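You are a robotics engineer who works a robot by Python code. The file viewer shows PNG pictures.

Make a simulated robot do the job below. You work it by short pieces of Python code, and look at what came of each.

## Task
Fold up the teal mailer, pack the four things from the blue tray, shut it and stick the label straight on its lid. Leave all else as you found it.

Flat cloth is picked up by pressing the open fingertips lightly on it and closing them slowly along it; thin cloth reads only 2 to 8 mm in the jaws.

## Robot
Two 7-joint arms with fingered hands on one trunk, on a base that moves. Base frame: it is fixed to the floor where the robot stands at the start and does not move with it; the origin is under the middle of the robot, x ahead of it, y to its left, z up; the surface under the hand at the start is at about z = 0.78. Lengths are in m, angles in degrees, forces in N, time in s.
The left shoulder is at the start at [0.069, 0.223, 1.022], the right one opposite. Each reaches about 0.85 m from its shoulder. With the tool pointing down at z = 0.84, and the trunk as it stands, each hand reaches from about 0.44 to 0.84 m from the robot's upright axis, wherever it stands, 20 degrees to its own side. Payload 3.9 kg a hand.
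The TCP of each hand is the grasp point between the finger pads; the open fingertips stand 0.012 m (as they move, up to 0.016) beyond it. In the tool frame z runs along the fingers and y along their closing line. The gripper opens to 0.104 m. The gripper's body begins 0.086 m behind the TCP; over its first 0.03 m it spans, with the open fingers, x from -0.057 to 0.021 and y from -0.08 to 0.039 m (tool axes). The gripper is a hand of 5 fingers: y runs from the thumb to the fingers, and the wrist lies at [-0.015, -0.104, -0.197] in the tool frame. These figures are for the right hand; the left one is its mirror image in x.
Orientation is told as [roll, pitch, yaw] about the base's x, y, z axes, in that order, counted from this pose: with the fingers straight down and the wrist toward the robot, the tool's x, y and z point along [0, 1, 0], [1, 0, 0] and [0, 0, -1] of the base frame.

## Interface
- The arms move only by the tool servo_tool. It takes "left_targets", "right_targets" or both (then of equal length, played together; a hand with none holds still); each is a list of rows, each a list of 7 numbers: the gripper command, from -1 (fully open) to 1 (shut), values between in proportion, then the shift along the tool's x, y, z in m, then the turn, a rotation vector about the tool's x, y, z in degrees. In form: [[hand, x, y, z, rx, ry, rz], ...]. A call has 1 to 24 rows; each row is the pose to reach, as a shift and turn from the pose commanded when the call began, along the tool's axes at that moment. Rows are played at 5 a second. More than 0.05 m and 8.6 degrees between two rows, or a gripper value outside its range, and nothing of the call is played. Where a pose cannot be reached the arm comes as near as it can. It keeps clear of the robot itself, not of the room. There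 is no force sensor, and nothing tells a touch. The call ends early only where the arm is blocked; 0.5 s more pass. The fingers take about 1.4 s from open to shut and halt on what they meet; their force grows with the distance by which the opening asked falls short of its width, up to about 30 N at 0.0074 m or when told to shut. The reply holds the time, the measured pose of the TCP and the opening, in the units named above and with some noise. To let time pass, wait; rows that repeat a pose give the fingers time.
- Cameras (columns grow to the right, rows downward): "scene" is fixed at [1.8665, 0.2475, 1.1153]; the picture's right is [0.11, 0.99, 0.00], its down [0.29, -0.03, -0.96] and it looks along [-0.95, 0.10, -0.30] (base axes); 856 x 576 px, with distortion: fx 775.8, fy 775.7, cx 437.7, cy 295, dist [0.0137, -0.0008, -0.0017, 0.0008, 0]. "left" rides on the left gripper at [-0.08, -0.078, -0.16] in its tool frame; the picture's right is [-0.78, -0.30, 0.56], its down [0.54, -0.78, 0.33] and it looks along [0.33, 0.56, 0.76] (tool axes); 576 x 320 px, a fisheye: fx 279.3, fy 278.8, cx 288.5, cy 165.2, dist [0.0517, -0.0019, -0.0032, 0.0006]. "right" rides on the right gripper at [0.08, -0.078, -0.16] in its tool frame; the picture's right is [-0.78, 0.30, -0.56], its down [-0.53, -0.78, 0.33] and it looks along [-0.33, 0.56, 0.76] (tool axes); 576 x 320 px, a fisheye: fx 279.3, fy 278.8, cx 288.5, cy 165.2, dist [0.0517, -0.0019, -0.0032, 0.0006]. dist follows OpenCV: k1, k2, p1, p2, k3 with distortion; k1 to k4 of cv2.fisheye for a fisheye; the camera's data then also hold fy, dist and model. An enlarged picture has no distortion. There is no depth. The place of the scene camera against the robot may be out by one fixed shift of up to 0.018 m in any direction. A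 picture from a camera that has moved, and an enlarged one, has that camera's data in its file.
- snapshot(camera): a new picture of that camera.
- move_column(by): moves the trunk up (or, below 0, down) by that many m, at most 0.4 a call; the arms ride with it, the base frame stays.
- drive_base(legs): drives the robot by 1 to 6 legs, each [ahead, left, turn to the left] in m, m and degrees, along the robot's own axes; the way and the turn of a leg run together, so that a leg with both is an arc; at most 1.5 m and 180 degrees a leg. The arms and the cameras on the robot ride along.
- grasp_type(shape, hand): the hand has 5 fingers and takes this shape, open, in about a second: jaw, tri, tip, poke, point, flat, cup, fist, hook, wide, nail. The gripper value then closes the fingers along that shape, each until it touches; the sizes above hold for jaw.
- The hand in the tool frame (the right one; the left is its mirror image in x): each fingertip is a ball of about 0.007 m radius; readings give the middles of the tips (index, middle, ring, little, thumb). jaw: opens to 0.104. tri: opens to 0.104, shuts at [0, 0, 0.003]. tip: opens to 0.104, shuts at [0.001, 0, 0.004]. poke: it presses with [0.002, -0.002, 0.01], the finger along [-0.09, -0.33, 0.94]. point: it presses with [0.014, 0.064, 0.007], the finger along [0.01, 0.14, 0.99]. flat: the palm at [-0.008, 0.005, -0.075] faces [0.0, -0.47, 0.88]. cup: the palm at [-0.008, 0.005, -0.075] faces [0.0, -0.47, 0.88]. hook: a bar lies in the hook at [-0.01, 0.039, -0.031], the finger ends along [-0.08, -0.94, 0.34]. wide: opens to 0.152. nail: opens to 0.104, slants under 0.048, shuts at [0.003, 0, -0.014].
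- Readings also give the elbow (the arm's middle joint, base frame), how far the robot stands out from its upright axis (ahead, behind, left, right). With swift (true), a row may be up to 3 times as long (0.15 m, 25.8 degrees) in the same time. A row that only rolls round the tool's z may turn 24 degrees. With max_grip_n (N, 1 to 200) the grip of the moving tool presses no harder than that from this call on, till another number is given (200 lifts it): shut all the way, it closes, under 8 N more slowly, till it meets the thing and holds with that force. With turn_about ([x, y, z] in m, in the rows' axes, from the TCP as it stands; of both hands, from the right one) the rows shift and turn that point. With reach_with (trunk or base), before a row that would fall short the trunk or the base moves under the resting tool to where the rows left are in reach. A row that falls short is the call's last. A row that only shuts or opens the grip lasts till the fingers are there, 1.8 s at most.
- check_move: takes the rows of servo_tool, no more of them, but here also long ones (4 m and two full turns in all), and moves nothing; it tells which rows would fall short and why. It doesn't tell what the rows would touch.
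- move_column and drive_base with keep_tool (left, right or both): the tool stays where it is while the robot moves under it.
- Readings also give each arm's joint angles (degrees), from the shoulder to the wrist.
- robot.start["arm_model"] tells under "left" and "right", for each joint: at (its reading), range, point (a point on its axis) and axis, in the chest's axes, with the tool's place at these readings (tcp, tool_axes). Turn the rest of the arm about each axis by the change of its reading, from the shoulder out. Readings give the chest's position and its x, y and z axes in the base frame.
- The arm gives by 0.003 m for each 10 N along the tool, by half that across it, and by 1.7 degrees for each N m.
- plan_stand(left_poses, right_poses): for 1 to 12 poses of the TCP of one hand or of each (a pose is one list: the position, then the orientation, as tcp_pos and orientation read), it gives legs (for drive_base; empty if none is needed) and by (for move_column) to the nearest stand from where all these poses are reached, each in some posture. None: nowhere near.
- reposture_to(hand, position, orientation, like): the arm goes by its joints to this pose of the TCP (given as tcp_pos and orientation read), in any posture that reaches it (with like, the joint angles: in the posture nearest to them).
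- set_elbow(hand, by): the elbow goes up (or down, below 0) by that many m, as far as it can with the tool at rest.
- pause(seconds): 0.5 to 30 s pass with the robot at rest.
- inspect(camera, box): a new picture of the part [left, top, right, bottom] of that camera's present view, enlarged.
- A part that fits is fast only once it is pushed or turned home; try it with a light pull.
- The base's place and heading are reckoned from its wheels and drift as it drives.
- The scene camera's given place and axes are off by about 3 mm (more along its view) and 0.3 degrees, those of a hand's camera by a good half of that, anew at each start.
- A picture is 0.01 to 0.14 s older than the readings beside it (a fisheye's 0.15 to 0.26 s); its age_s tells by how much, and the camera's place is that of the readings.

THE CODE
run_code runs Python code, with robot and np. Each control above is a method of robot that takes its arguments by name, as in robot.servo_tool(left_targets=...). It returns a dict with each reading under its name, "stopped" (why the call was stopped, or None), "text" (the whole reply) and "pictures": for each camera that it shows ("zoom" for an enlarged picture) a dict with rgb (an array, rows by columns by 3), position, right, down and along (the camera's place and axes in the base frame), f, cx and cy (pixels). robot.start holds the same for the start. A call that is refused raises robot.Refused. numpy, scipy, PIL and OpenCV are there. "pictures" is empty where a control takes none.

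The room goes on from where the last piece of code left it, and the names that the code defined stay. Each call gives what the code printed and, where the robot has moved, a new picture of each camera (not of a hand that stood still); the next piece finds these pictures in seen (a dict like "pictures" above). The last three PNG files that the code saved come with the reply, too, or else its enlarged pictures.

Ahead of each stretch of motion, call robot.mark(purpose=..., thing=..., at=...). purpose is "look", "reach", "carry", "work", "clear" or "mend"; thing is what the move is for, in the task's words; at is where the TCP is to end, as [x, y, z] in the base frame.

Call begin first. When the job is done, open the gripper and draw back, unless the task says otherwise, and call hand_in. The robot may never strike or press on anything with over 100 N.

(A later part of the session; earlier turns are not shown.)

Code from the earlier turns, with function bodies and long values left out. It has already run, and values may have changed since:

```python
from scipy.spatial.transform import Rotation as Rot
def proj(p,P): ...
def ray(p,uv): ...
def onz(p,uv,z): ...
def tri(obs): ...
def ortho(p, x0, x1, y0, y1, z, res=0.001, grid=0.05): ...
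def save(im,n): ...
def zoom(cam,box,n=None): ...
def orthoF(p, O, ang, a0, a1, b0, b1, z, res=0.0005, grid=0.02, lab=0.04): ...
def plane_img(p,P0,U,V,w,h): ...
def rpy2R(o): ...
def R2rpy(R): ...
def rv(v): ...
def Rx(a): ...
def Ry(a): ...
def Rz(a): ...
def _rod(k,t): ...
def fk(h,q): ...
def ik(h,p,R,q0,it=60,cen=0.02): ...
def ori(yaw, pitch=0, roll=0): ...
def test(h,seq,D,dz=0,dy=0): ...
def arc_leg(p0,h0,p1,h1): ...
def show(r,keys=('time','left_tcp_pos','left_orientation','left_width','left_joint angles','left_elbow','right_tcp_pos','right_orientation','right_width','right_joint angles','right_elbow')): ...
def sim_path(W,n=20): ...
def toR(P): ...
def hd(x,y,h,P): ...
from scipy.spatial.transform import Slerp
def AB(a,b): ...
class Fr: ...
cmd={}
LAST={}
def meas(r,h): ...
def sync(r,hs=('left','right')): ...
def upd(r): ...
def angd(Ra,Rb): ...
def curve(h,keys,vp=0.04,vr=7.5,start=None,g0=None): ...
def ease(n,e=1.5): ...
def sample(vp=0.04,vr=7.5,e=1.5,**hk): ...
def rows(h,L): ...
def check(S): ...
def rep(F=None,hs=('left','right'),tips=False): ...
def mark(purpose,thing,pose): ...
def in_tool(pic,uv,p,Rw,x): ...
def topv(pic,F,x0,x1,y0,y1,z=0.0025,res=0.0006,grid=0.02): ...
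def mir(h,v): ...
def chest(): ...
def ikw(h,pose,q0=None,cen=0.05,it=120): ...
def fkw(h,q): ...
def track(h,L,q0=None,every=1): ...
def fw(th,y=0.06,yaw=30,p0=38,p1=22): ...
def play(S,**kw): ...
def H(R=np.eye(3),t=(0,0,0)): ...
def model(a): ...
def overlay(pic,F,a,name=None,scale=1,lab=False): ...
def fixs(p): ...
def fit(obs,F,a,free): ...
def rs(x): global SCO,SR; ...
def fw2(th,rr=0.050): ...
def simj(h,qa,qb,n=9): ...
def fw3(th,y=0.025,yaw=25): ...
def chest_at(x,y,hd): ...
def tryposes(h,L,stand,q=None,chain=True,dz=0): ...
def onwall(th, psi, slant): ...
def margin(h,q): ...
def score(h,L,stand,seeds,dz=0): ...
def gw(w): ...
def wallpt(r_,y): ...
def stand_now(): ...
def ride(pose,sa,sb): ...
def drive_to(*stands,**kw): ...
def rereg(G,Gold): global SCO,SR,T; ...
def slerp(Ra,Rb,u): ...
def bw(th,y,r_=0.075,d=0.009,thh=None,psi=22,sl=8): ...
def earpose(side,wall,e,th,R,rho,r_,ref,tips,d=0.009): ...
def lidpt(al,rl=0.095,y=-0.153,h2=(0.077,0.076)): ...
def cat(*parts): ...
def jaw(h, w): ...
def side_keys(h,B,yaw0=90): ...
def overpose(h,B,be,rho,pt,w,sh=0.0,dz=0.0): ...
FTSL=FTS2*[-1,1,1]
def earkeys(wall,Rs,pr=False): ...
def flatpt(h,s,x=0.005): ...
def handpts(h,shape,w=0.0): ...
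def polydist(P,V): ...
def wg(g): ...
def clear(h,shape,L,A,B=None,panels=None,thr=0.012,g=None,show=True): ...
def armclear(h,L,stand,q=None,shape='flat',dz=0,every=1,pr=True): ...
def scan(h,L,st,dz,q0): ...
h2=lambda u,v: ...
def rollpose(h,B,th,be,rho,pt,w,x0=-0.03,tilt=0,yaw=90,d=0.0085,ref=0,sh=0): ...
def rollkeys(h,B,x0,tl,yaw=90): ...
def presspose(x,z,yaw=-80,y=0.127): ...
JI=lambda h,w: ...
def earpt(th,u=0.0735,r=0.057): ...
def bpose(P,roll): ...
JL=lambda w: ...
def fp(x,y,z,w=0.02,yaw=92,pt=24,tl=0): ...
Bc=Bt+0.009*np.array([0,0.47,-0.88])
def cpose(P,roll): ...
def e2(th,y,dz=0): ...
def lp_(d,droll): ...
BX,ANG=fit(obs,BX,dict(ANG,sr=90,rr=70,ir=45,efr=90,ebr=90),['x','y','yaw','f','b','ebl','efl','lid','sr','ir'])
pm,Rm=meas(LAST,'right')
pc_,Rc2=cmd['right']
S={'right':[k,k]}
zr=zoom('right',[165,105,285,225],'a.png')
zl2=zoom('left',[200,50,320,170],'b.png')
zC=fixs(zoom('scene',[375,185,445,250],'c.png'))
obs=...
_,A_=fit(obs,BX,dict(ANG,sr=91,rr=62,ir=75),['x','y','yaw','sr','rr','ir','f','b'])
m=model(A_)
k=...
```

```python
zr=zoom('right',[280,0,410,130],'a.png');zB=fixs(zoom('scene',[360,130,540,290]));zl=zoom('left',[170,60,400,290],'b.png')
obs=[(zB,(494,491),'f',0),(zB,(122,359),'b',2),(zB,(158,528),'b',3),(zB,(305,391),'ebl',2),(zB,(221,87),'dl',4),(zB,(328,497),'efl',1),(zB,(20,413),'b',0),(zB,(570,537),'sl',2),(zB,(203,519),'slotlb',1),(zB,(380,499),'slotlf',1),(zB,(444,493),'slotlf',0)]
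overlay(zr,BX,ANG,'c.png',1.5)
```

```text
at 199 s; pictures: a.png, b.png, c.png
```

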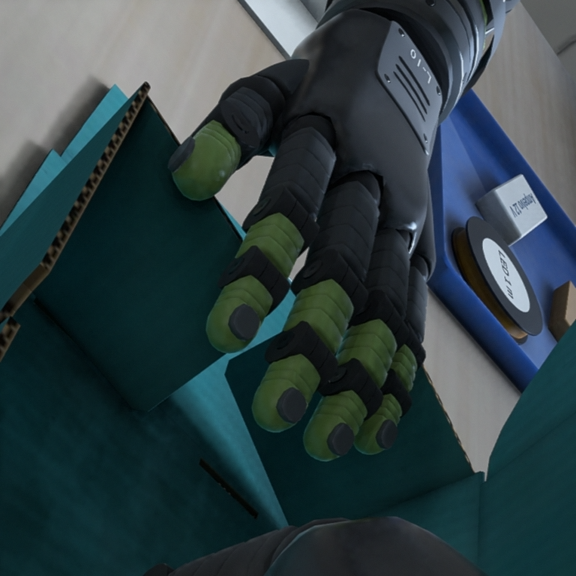

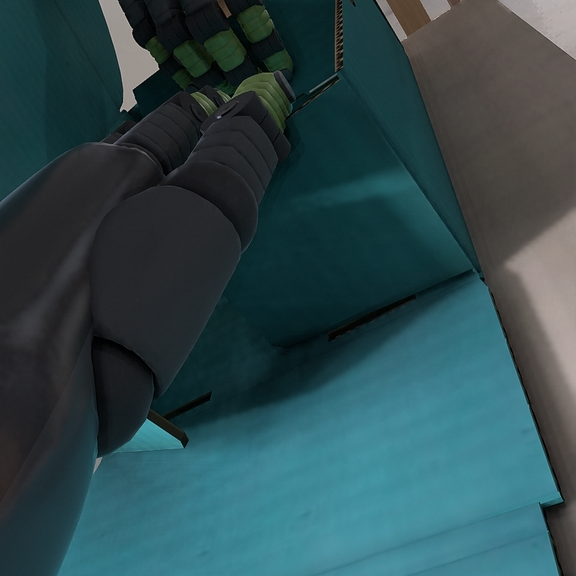

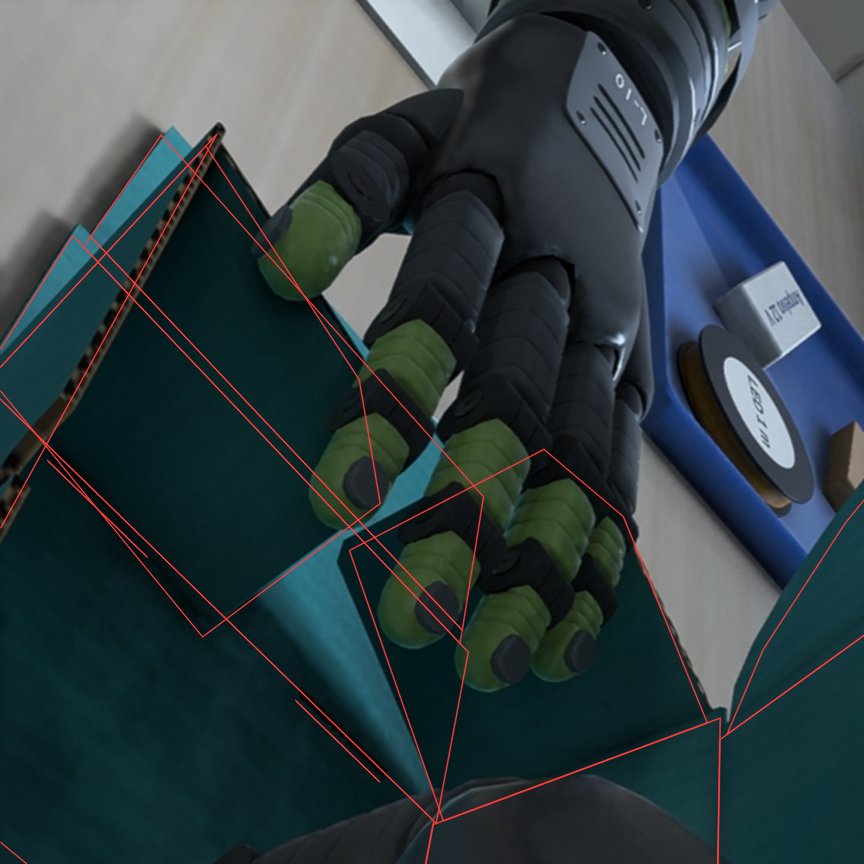

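```python
def turn(pose,P,rv,d=(0,0,0)):
    Q=Rot.from_rotvec(np.radians(BX.R@np.array(rv,float))).as_matrix();Pw=BX.w(P)
    return (Pw+Q@(pose[0]-Pw)+BX.R@np.array(d,float),Q@pose[1])
k=turn(turn(cmd['left'],[-0.025,0.115,0.07],[0,5,0]),[0,0.125,0.07],[0,0,-8],[-0.012,-0.004,0.001])
print((BX.l(cmd['left'][0]+FTSL@cmd['left'][1].T)*1000).round().tolist());print((BX.l(k[0]+FTSL@k[1].T)*1000).round().tolist())
mark('mend','teal mailer: stand the back wall fully upright',k)
play(sample(left=[k],vp=0.005,vr=3));rep(BX,tips=True)
zB=fixs(zoom('scene',[360,130,540,290],'a.png'));zr=zoom('right',[165,105,285,225],'b.png')
```

```text
[[-26.0, 62.0, 66.0], [-5.0, 52.0, 66.0], [18.0, 63.0, 64.0], [39.0, 88.0, 63.0], [-56.0, 105.0, 69.0]]
[[-47.0, 62.0, 67.0], [-27.0, 50.0, 66.0], [-4.0, 57.0, 61.0], [21.0, 79.0, 58.0], [-70.0, 109.0, 73.0]]
left t 200.9 tcp [-36.7 135.7   6.5] dev mm [2.7 0.3 5.8] deg 0.4 w 0.0001 q [ 28  39 -25  85 108 -81 -72] elb [-0.13  0.57  0.12]
   tips [[-43.8, 63.1, 73.5], [-23.5, 49.7, 71.0], [-0.4, 57.7, 67.9], [25.1, 80.6, 65.0], [-61.8, 108.9, 79.8]]
right t 200.9 tcp [ -16.4 -104.7   52. ] dev mm [-1.5  2.9  4.2] deg 0.7 w 0.0505 q [ 51  31 -48  96  82 -78 -50] elb [-0.11 -0.24  0.16]
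   tips [[-22.3, -72.7, 49.4], [-5.9, -72.7, 50.6], [10.6, -71.0, 54.9], [25.2, -70.5, 69.3], [-16.1, -138.5, 47.4]]
at 201 s; pictures: scene, left, a.png, b.png
```

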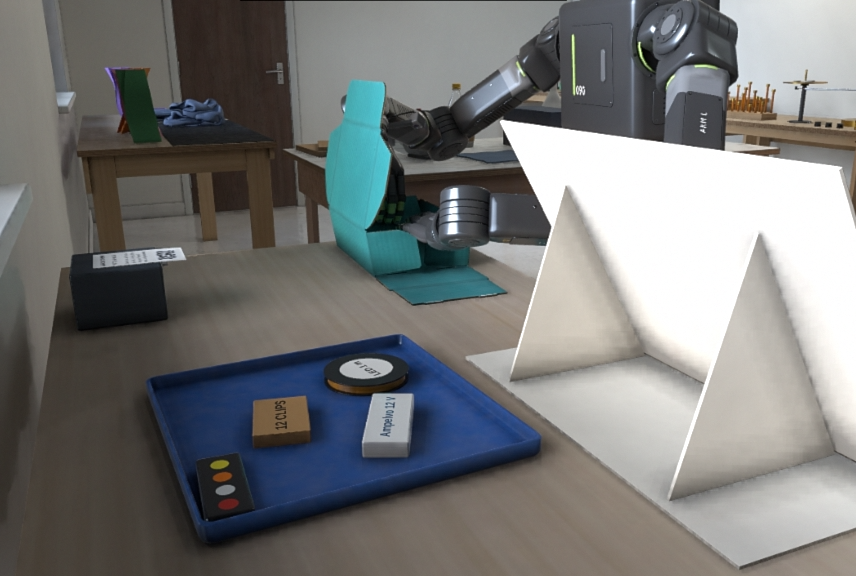

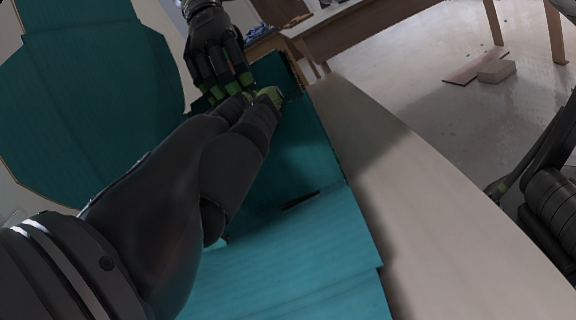

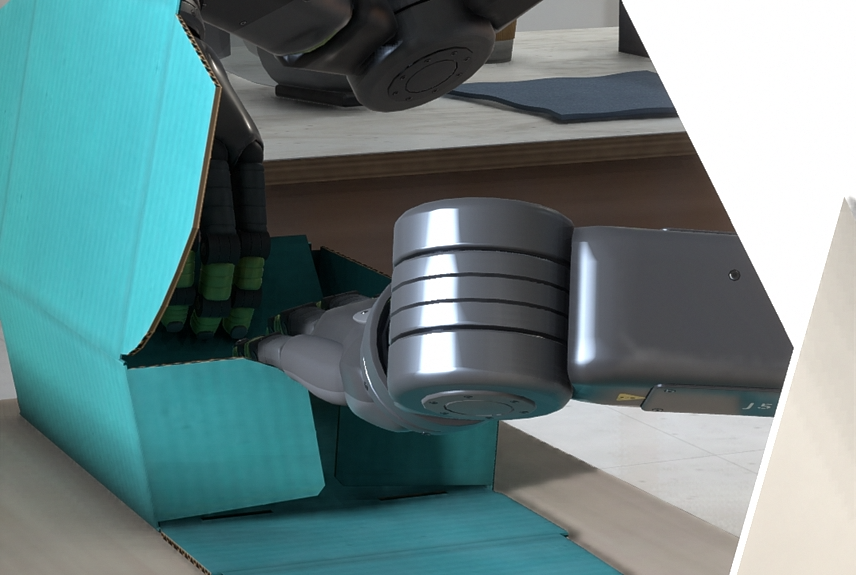

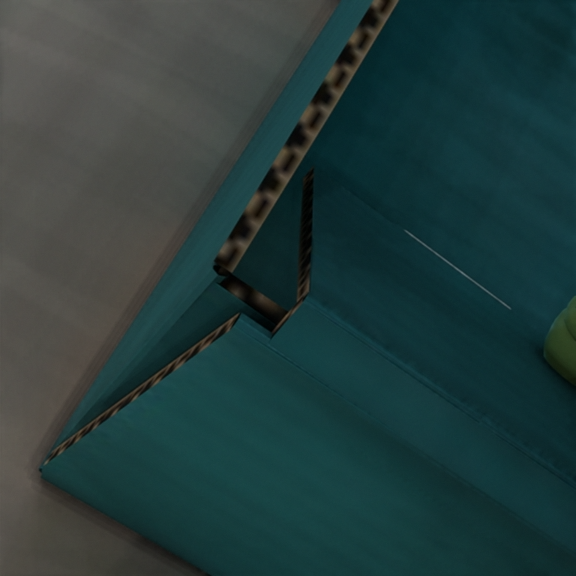

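```python
BX=BX.sub(0.001,-0.001,-0.6)
k=rollpose('right',BX,90,116,0.052,10,0.054,-0.018,6)
print(BX.l(k[0]),BX.l(cmd['right'][0]),angd(k[1],cmd['right'][1]))
mark('mend','teal mailer: open the roll a little to free the ear',k)
play(sample(right=[k],vp=0.01,vr=4));rep(BX,tips=True)
zB=fixs(zoom('scene',[360,130,540,290],'a.png'));zr=zoom('right',[165,105,285,225],'b.png');zr2=zoom('right',[270,0,410,140],'c.png')
```

```text
[-0.01177602 -0.09661547  0.06442235] [-0.01476884 -0.10677306  0.04775959] 7.945467375295618
left t 202.0 tcp [-41.2 134.8   6.8] dev mm [ 0.6 -1.2  6.1] deg 0.4 w 0.0001 q [ 28  39 -25  85 108 -81 -72] elb [-0.13  0.57  0.12]
   tips [[-47.7, 62.0, 73.8], [-27.2, 48.9, 71.4], [-4.1, 57.2, 68.2], [19.5, 81.8, 64.5], [-66.1, 107.4, 80.8]]
right t 202.0 tcp [-14.8 -98.9  63.4] dev mm [-3.  -2.3 -1. ] deg 0.3 w 0.0526 q [ 48  32 -44  97  86 -74 -53] elb [-0.12 -0.24  0.16]
   tips [[-21.1, -64.7, 65.1], [-3.8, -65.9, 66.8], [12.2, -65.2, 72.8], [25.7, -65.8, 86.0], [-13.7, -132.9, 54.4]]
at 202 s; pictures: scene, right, a.png, b.png, c.png
```

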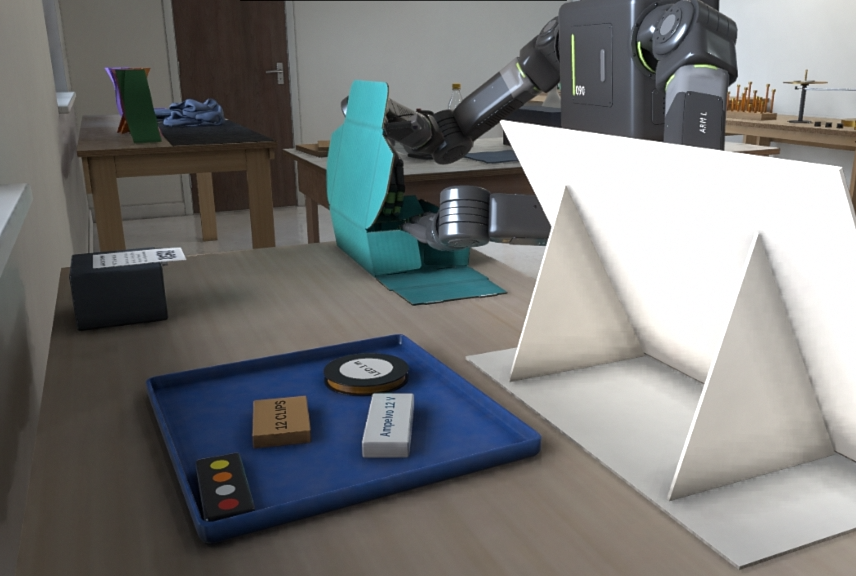

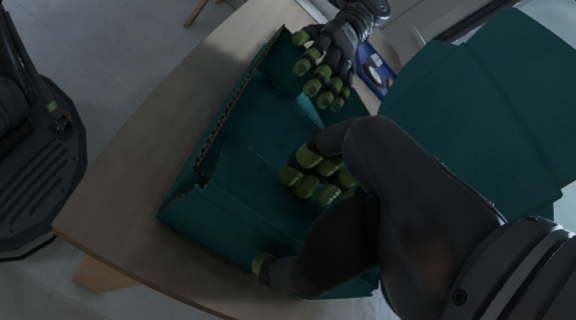

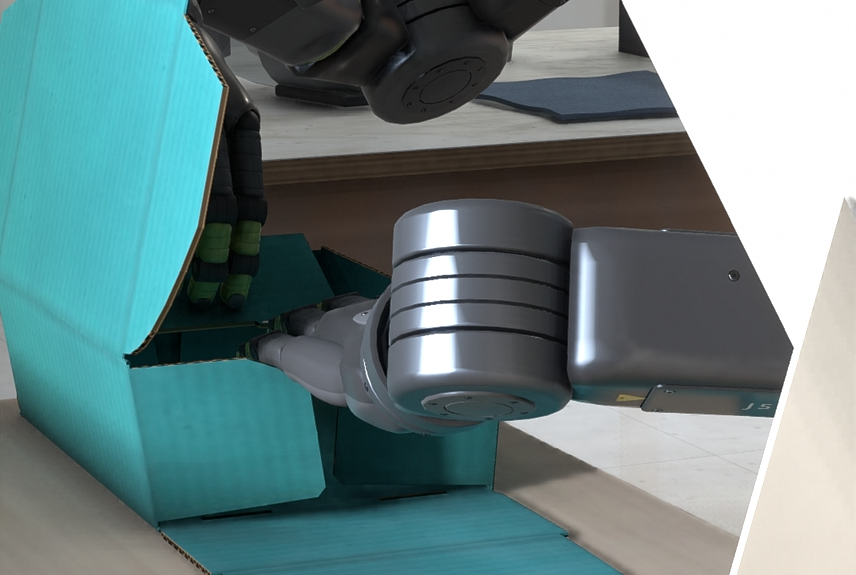

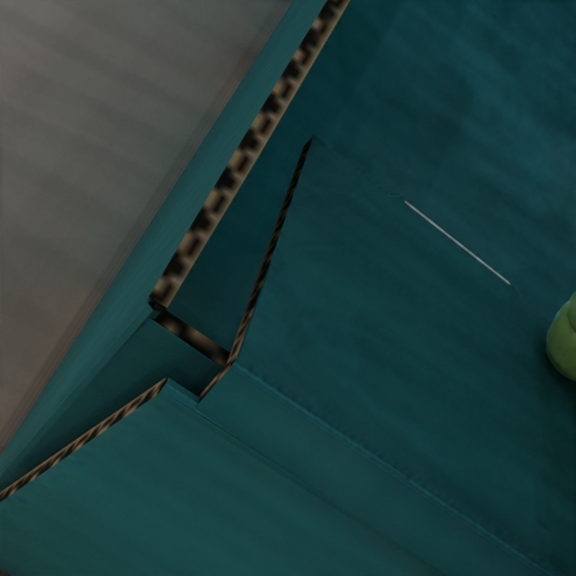

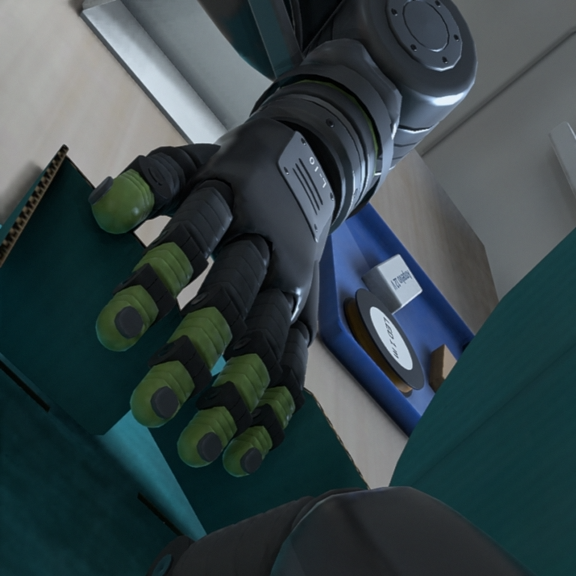

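```python
pm,Rm=meas(LAST,'left');print('Bc now',BX.l(pm+Rm@Bc))
def e3(th,y,dz=0,u=0.040): P=earpt(th,u,0.0697);return [P[0],y,P[2]+dz]
Lk=[cpose([0.024,0.122,0.083],-15),cpose([0.042,0.126,0.086],-19),cpose(e3(80,0.127,0.003),-20)]
Ld=[cpose(e3(80,0.127,-0.002),-20),cpose(e3(86,0.125,-0.003),-20),cpose(e3(91,0.123,-0.004),-19)]
print(np.round(e3(80,0.127),3),np.round(e3(91,0.123),3))
S=cat(dict(left=Lk,vp=0.015),dict(left=Ld,vp=0.008));print(len(S['left']))
mark('mend','teal mailer: stand the back wall fully upright',Ld[-1])
play(S);rep(BX,tips=True)
zB=fixs(zoom('scene',[360,130,540,290],'a.png'));zr=zoom('right',[145,105,285,245],'b.png');zr2=zoom('right',[270,0,410,140],'c.png')
```

```text
Bc now [0.02420823 0.10851264 0.08003262]
[0.052 0.127 0.077] [0.038 0.123 0.07 ]
9
left t 204.4 tcp [-41.9 134.5  17.1] dev mm [ 1.2 -0.4  2.2] deg 0.9 w 0.0001 q [ 24  41 -22  90 109 -74 -58] elb [-0.15  0.59  0.12]
   tips [[-23.6, 63.2, 83.5], [-1.7, 54.1, 77.7], [18.6, 66.6, 71.0], [37.2, 95.0, 65.7], [-54.7, 104.3, 95.0]]
right t 204.4 tcp [-15.  -98.9  63.3] dev mm [-3.2 -2.3 -1.1] deg 0.3 w 0.0535 q [ 48  32 -44  97  86 -74 -53] elb [-0.12 -0.24  0.16]
   tips [[-21.3, -64.7, 65.0], [-4.5, -64.5, 67.4], [12.0, -65.2, 72.7], [25.5, -65.7, 85.9], [-13.9, -132.8, 54.3]]
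at 204 s; pictures: scene, left, a.png, b.png, c.png
```

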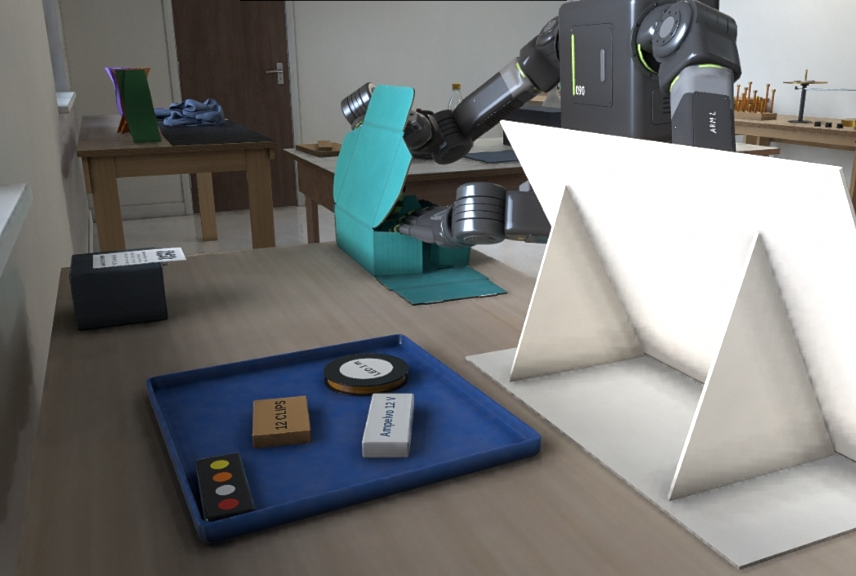

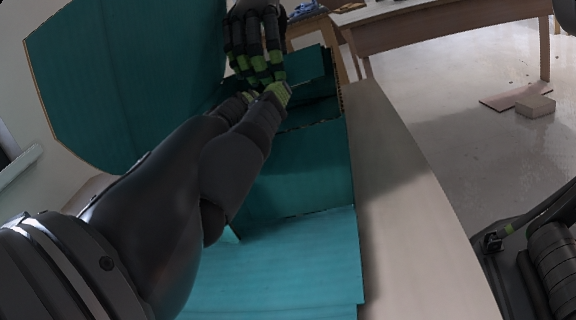

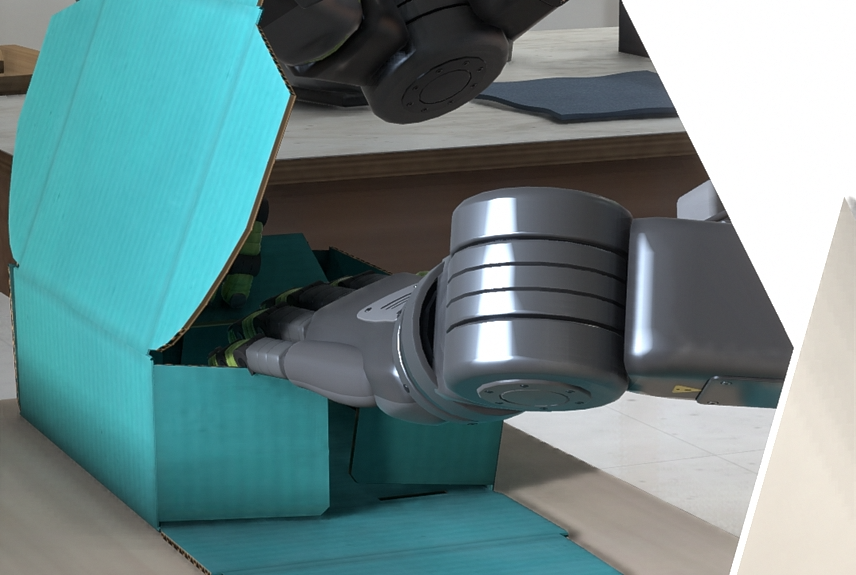

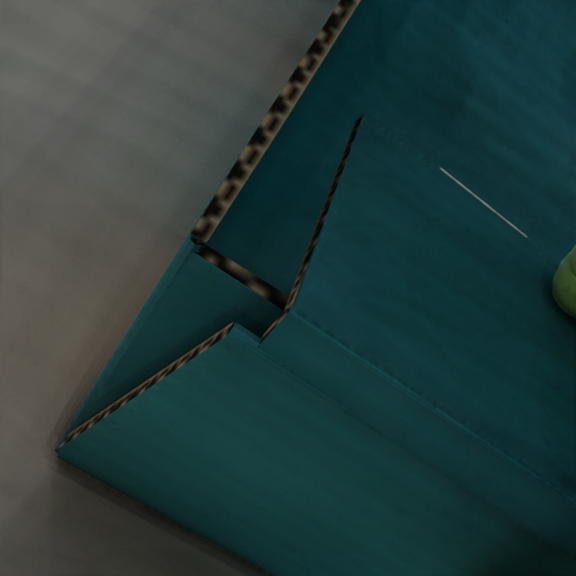

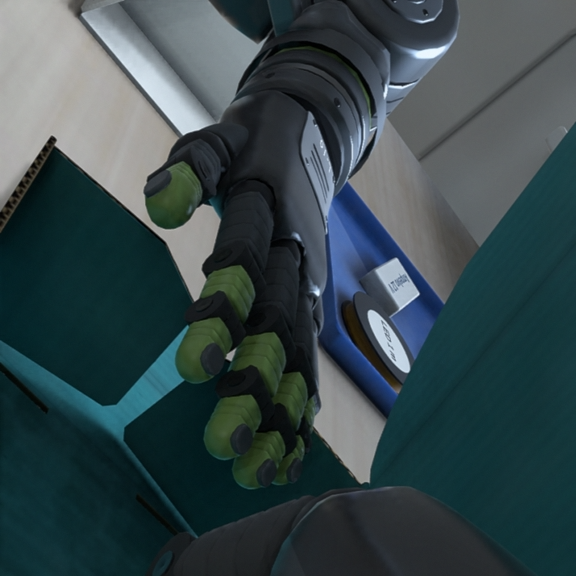

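```python
pc=BX.l(cmd['left'][0]+cmd['left'][1]@Bc);Rc_=cmd['left'][1]
ax=Rc_@np.array([0,0.88,0.47]);ax[2]=0;ax/=np.linalg.norm(ax)
Lk=[lp_([-0.001,0,0],7),lp_([0.001,0,0.001],12),lp_([0.003,0,0.002],16.5)]
for k in Lk: print((BX.l(k[0]+FTSL@k[1].T)*1000).round().tolist())
mark('mend','teal mailer: stand the front wall fully upright',Lk[-1])
play(sample(left=Lk,vp=0.008,vr=4));rep(BX,tips=True)
zB=fixs(zoom('scene',[360,130,540,290],'a.png'));zr=zoom('right',[145,105,285,245],'b.png');zr2=zoom('right',[270,0,410,140],'c.png')
```

```text
[[-25.0, 63.0, 73.0], [-3.0, 55.0, 70.0], [18.0, 67.0, 65.0], [37.0, 94.0, 60.0], [-57.0, 105.0, 79.0]]
[[-23.0, 63.0, 68.0], [-1.0, 55.0, 67.0], [21.0, 67.0, 63.0], [41.0, 94.0, 61.0], [-55.0, 105.0, 72.0]]
[[-20.0, 63.0, 63.0], [2.0, 55.0, 64.0], [24.0, 67.0, 62.0], [44.0, 94.0, 62.0], [-52.0, 105.0, 66.0]]
left t 206.1 tcp [-18.7 136.7   3.4] dev mm [ 1.3 -0.6  6.4] deg 0.8 w 0.0001 q [ 21  40 -19  92 104 -68 -71] elb [-0.16  0.58  0.12]
   tips [[-18.4, 63.9, 70.7], [4.4, 55.1, 70.8], [25.6, 67.8, 70.2], [43.4, 95.9, 66.6], [-50.6, 105.0, 75.5]]
right t 206.1 tcp [-15.2 -98.6  63.2] dev mm [-3.5 -2.  -1.2] deg 0.3 w 0.0539 q [ 48  32 -44  97  86 -74 -53] elb [-0.12 -0.24  0.16]
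   tips [[-21.6, -64.4, 64.9], [-4.7, -64.2, 67.3], [11.8, -64.9, 72.6], [25.2, -65.4, 85.8], [-14.1, -132.5, 54.2]]
at 206 s; pictures: scene, left, a.png, b.png, c.png
```

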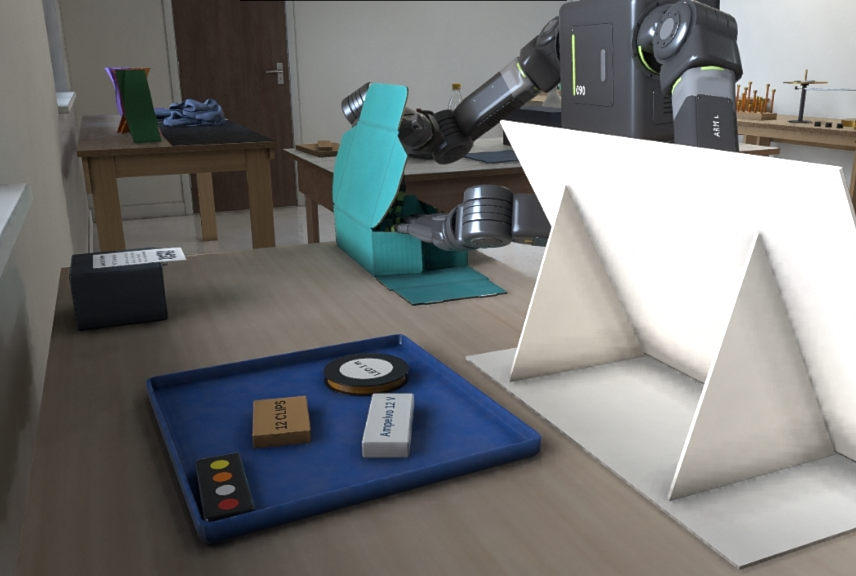

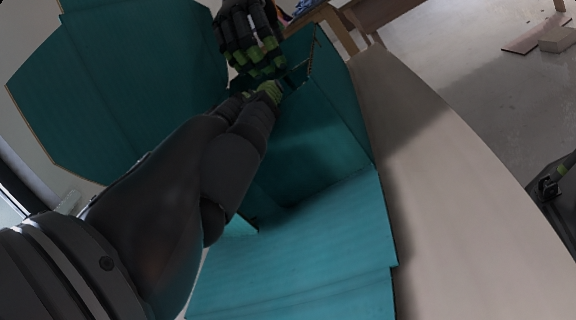

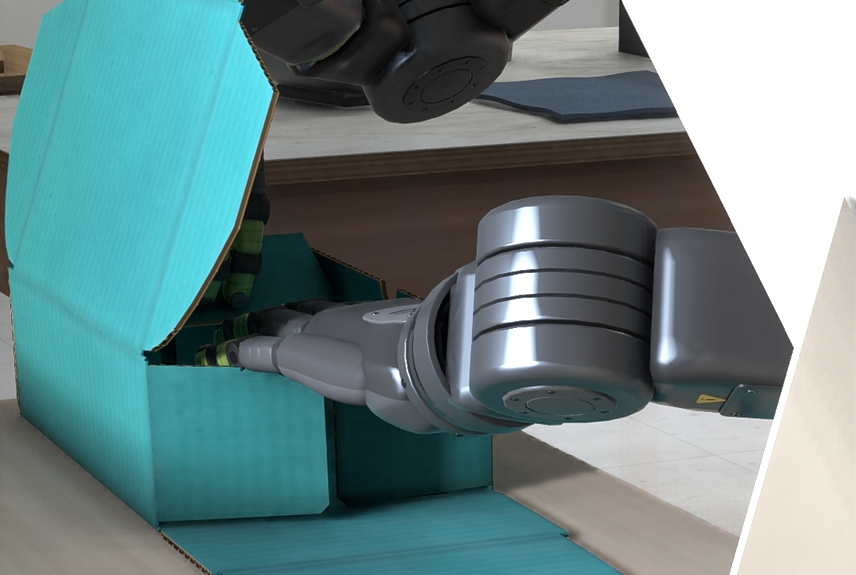

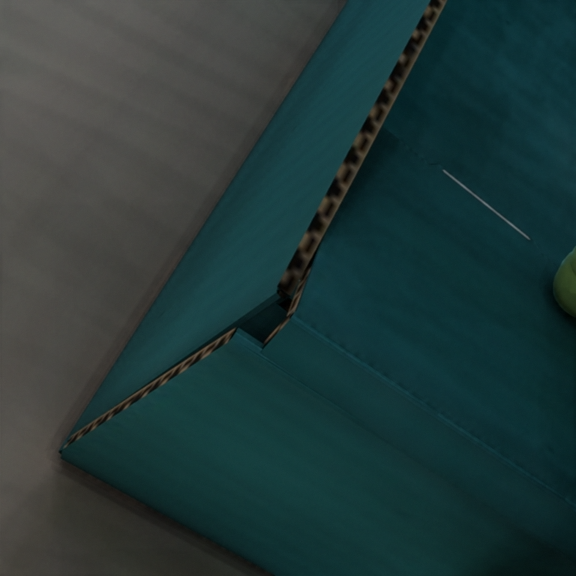

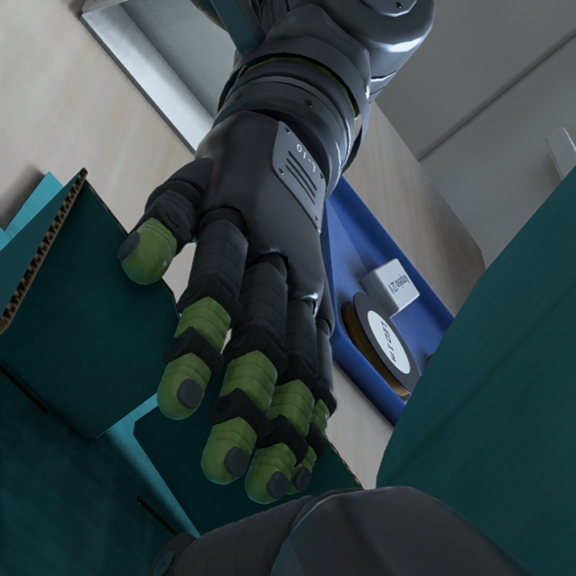

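```python
def rk(be,dv=0.003,x0=-0.018,tl=7,h='right',B=None):
    B=B or BX
    rho=np.interp(be,[90,172],[0.053,0.048]);pt=np.interp(be,[85,115,172],[20,10,0])
    v=0.1185-0.0065*np.sin(np.radians(be/2))-rho*np.sin(np.radians(be))+0.0085*np.cos(np.radians(be))
    w=np.clip((0.1285-dv-v)/np.cos(np.radians(pt))-0.014,0.0,0.09)
    return rollpose(h,B,90,be,rho,pt,w,x0,tl)
def dev(h): return (meas(LAST,h)[0]-cmd[h][0])@BX.R*1000
K1=[rk(128),rk(140),rk(150)]
mark('work','teal mailer: roll the right inner wall down',rk(172))
play(sample(right=K1,vp=0.009,vr=4));rep(BX,('right',),tips=True)
if abs(dev('right')[2])<4.5:
    play(sample(right=[rk(162),rk(172)],vp=0.009,vr=4));rep(BX,('right',),tips=True)
zB=fixs(zoom('scene',[360,130,540,290],'a.png'));zr=zoom('right',[145,105,305,265],'b.png');zl2=zoom('left',[210,10,350,150],'c.png')
```

```text
right t 207.5 tcp [ -14.  -105.2   43.4] dev mm [-1.7 -2.1 -0.4] deg 0.4 w 0.0364 q [ 49  32 -47  98  80 -74 -51] elb [-0.12 -0.24  0.16]
   tips [[-20.2, -81.9, 40.3], [-3.7, -81.2, 43.4], [13.5, -82.0, 48.7], [25.8, -80.9, 62.4], [-14.2, -127.8, 39.6]]
right t 208.7 tcp [ -14.5 -115.1   38.3] dev mm [-2.  -3.8  2. ] deg 0.1 w 0.0184 q [ 50  32 -48  98  78 -76 -49] elb [-0.12 -0.24  0.16]
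   tips [[-20.1, -102.7, 34.5], [-3.5, -102.0, 37.4], [13.3, -101.4, 41.9], [25.8, -99.4, 55.3], [-13.5, -124.4, 38.3]]
at 209 s; pictures: scene, right, a.png, b.png, c.png
```

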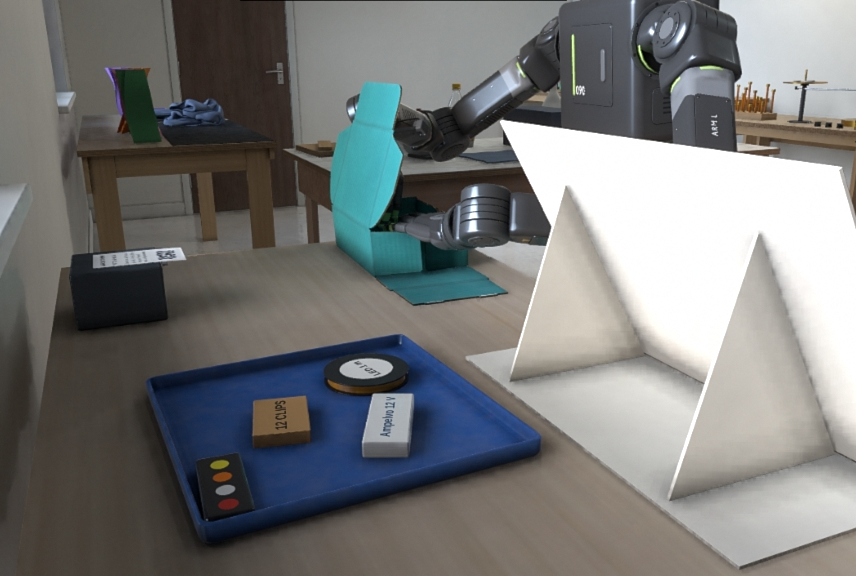

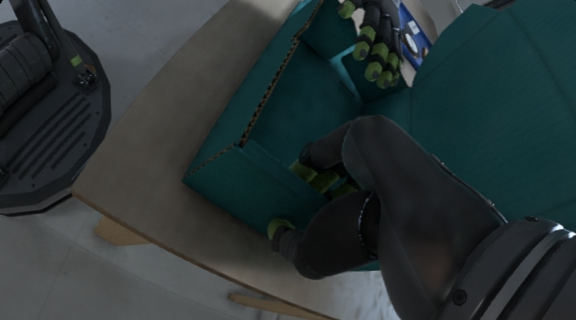

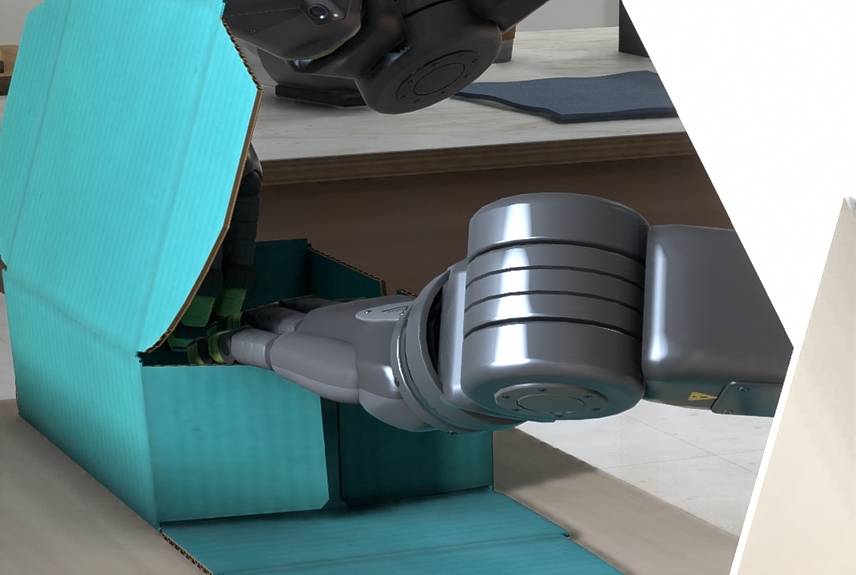

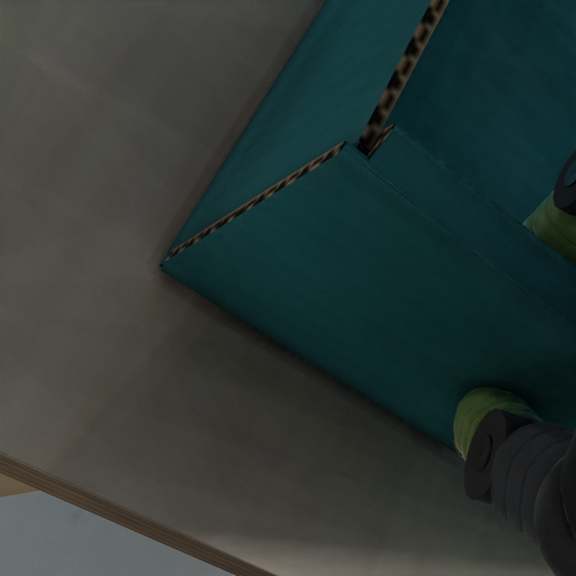

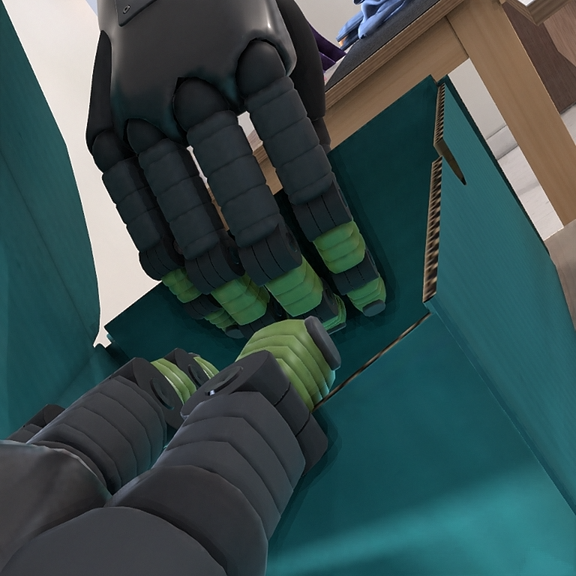

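```python
p,R_=cmd['right'];p1=p+BX.R@[0,-0.001,0]
k1=(p1,R_,1.0);k2=(p1+[0,0,-0.005],R_,1.0)
mark('work','teal mailer: press the right wall home',k2)
play({'right':[k1]});rep(BX,('right',),tips=True)
play({'right':[k2,k2]});rep(BX,tips=True)
zC=fixs(zoom('scene',[375,185,445,250],'a.png'));zr=zoom('right',[145,105,305,265],'b.png');zl2=zoom('left',[210,10,350,150],'c.png')
```

```text
right t 209.8 tcp [ -14.1 -115.6   39. ] dev mm [-1.7 -3.4  2.7] deg 0.2 w 0.0124 q [ 50  32 -48  98  78 -76 -50] elb [-0.12 -0.24  0.16]
   tips [[-19.0, -105.2, 35.8], [-3.0, -104.3, 38.5], [13.9, -104.5, 42.9], [25.9, -103.6, 56.2], [-12.2, -122.9, 38.9]]
left t 210.5 tcp [-18.9 136.5   5.5] dev mm [ 1.  -0.8  8.5] deg 0.7 w 0.0001 q [ 22  40 -20  91 105 -69 -71] elb [-0.16  0.58  0.11]
   tips [[-18.2, 63.7, 72.8], [4.6, 54.7, 72.7], [25.7, 67.4, 71.8], [45.7, 94.3, 70.1], [-47.3, 104.4, 76.3]]
right t 210.5 tcp [ -13.5 -115.1   38.8] dev mm [-1.  -2.9  7.5] deg 0.4 w 0.01 q [ 50  32 -48  98  77 -76 -50] elb [-0.12 -0.24  0.16]
   tips [[-26.2, -105.7, 34.4], [-2.1, -105.7, 37.6], [13.7, -103.8, 41.1], [26.4, -104.3, 57.1], [-14.8, -123.7, 37.7]]
at 210 s; pictures: scene, right, a.png, b.png, c.png
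```

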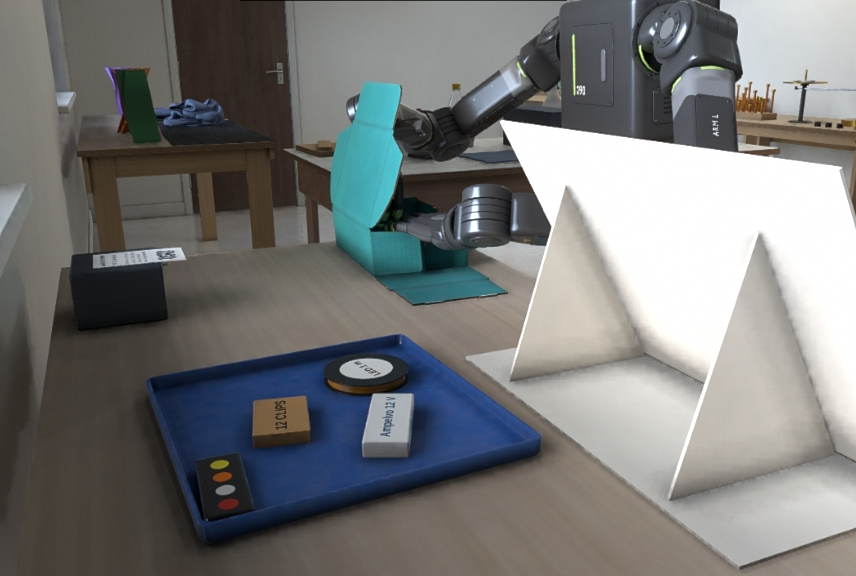

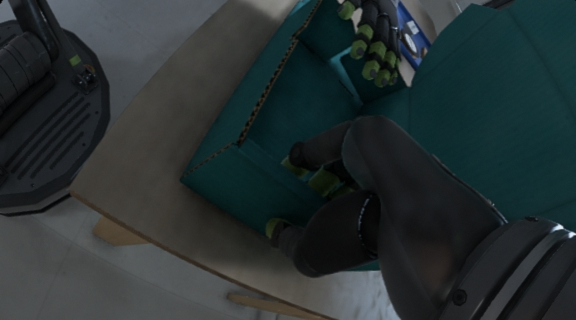

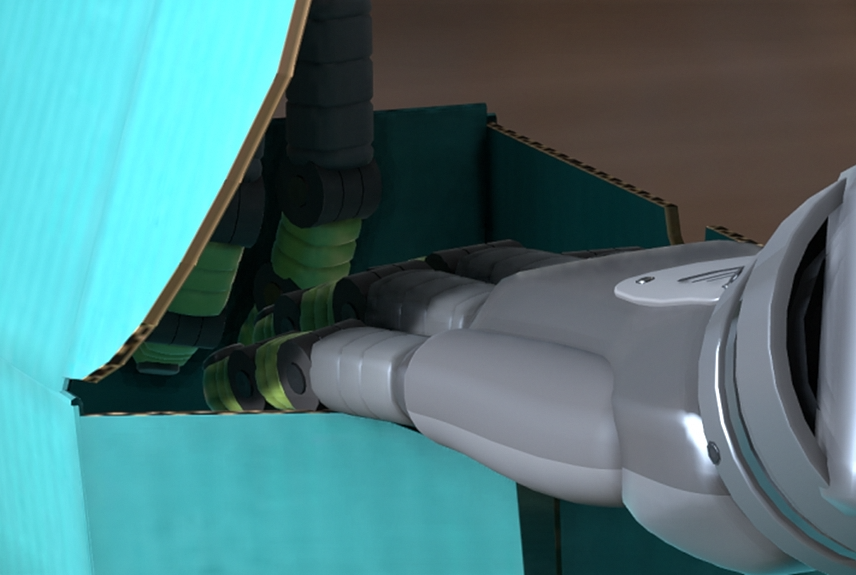

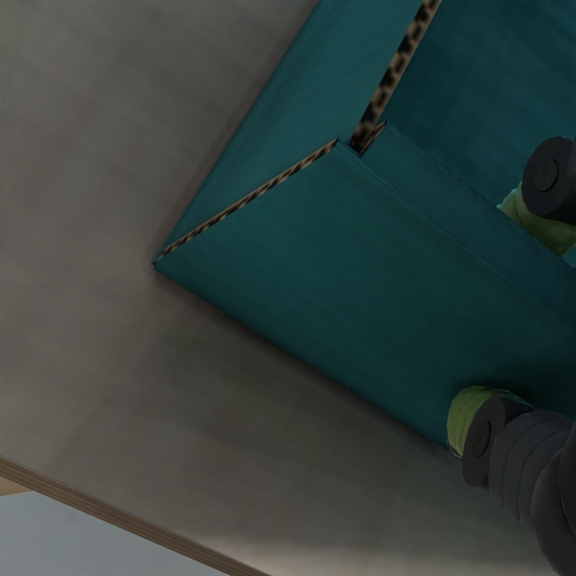

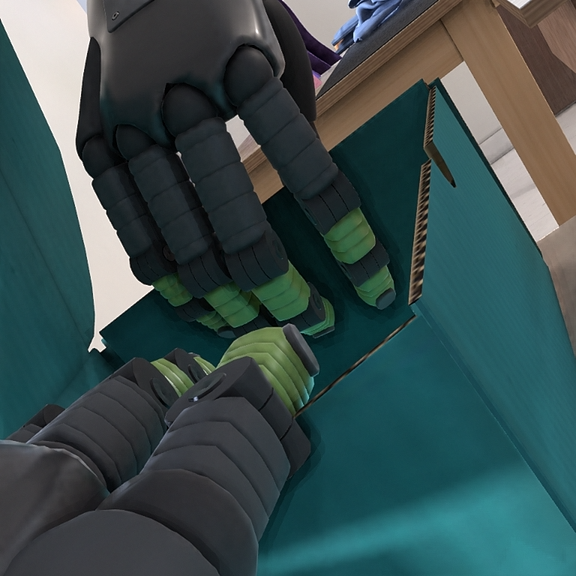

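```python
k0=turn(cmd['left'],[-0.047,0.112,0.07],[0,0,-3],[0,0,0.004])
k1=turn(cmd['left'],[-0.047,0.112,0.07],[0,0,-15],[-0.001,-0.003,0.005])
k2=(k1[0]+[0,0,0.022],k1[1])
k3=turn(cmd['left'],[-0.047,0.112,0.07],[0,0,0],[-0.03,0.03,0.065])
p,R_=cmd['right'];kr=(p+[0,0,0.005],R_,1.0)
S=cat(dict(left=[k0,k1],right=[kr],vp=0.012,vr=4.5),dict(left=[k2,k3],vp=0.025,vr=6));check(S)
mark('clear','teal mailer: square the left ears and let them go',k3)
play(S);rep(BX,tips=True)
zB=fixs(zoom('scene',[360,130,540,290],'a.png'));zr=zoom('right',[145,0,435,265],'b.png');zl2=zoom('left',[200,20,420,240],'c.png')
```

```text
check(10 rows): every row is in reach
left t 212.9 tcp [-49.4 166.3  62.8] dev mm [ 0.5 -1.   0.8] deg 0.3 w 0.0001 q [ 17  49 -14 103 110 -69 -64] elb [-0.18  0.63  0.14]
   tips [[-48.8, 92.9, 129.4], [-25.9, 84.0, 129.3], [-4.8, 96.7, 128.6], [14.1, 123.6, 127.7], [-82.6, 135.1, 132.8]]
right t 212.9 tcp [ -14.4 -114.2   39.2] dev mm [-1.9 -2.   2.9] deg 0.4 w 0.0106 q [ 50  32 -49  98  78 -76 -50] elb [-0.12 -0.24  0.16]
   tips [[-21.9, -104.2, 35.1], [-3.1, -103.9, 39.3], [12.7, -103.8, 43.6], [26.4, -104.1, 55.8], [-16.3, -121.8, 38.2]]
at 213 s; pictures: scene, left, a.png, b.png, c.png
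```

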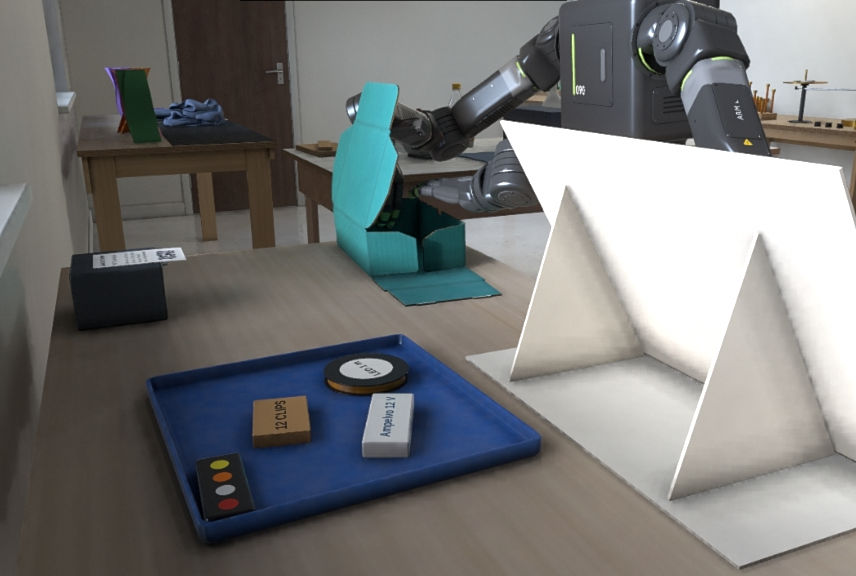

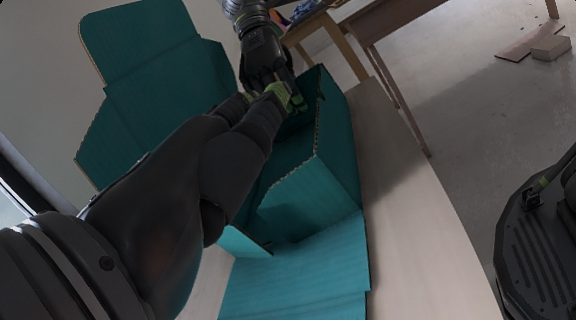

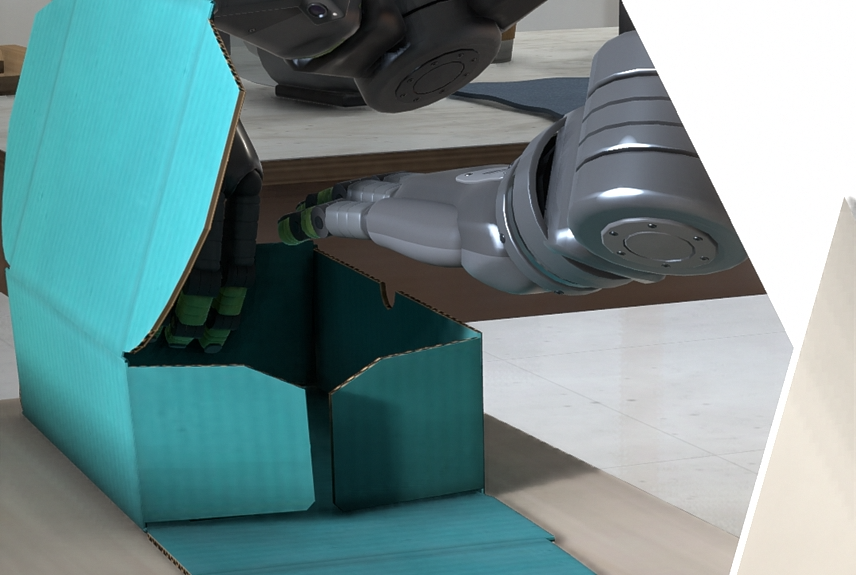

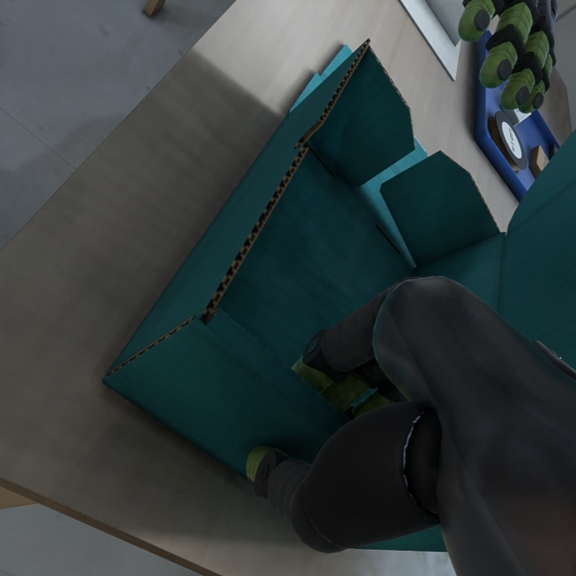

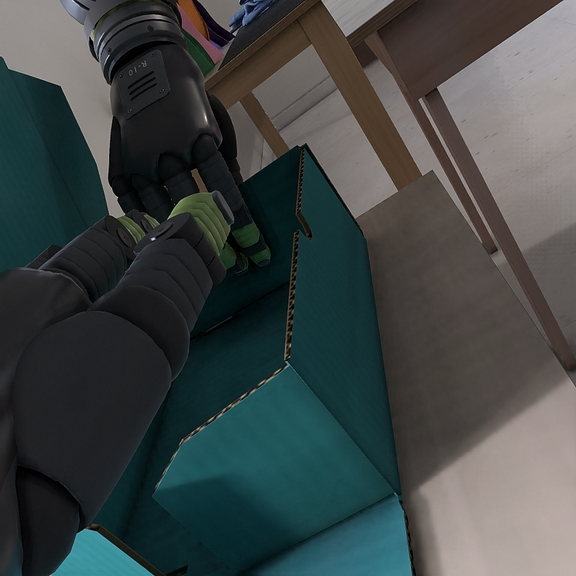

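```python
lp=seen['left']
zt=zoom('left',[265,110,325,170])
im=np.clip((zt['rgb']/255.)**0.55*255*1.2,0,255).astype(np.uint8);save(im,'a.png')
obs=[(zB,(484,492),'f',0),(zB,(481,333),'f',1),(zB,(126,356),'b',2),(zB,(146,526),'b',3),(zB,(305,390),'ebl',2),(zB,(243,92),'dl',4),(zB,(331,392),'efl',2),(zB,(23,414),'b',0),(zB,(555,540),'sl',2),(zB,(315,250),'f',2),
 (zr,(104,381),'sr',0),(zr,(368,40),'f',1),(zr,(206,320),'f',2),(zr,(414,146),'efl',2),(zr,(440,151),'ebl',2),(zr,(380,186),'ebl',1),(zr,(503,235),'b',2),(zr,(346,44),'il',2),(zl2,(287,362),'f',1),(zl2,(398,496),'f',0),(zl2,(180,441),'efl',3),(zl2,(153,494),'efl',2),(zl2,(368,240),'f',3)]
BX,ANG=fit(obs,BX,dict(ANG,sr=90,rr=90,ir=90,b=86,f=89,ebl=80,efl=95),['x','y','yaw','f','b','ebl','efl','lid'])
overlay(dict(zt,rgb=im),BX,ANG,'b.png',1.0);overlay(zr,BX,ANG,'c.png',1.5)
```

```text
fit {'x': 1.9, 'y': 3.6, 'yaw': -1.4, 'f': 1.6, 'b': -0.5, 'ebl': -12.8, 'efl': -12.5, 'lid': 0.8} -> {'f': 90.6, 'b': 85.5, 'ebl': 67.2, 'efl': 82.5, 'lid': 20.8} T [0.1445 0.1647] -2.8 res [-1.1  1.3  0.3 -0.1  0.7  2.  -0.3  0.9 -0.1  0.4  0.  -0.   0.9 -0.2
 -0.9 -1.8 -1.  -0.2 -1.8 -2.2  0.3 -2.   0.1  0.4 -0.9 -0.9  0.7  1.6
  0.8  0.6 -0.5  0.5  0.2 -0.1 -1.8  1.2  1.7 -0.9  1.7  0.5  0.4  1.5
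  0.8 -0.2  0.2  0.7]
at 213 s; pictures: a.png, b.png, c.png
```

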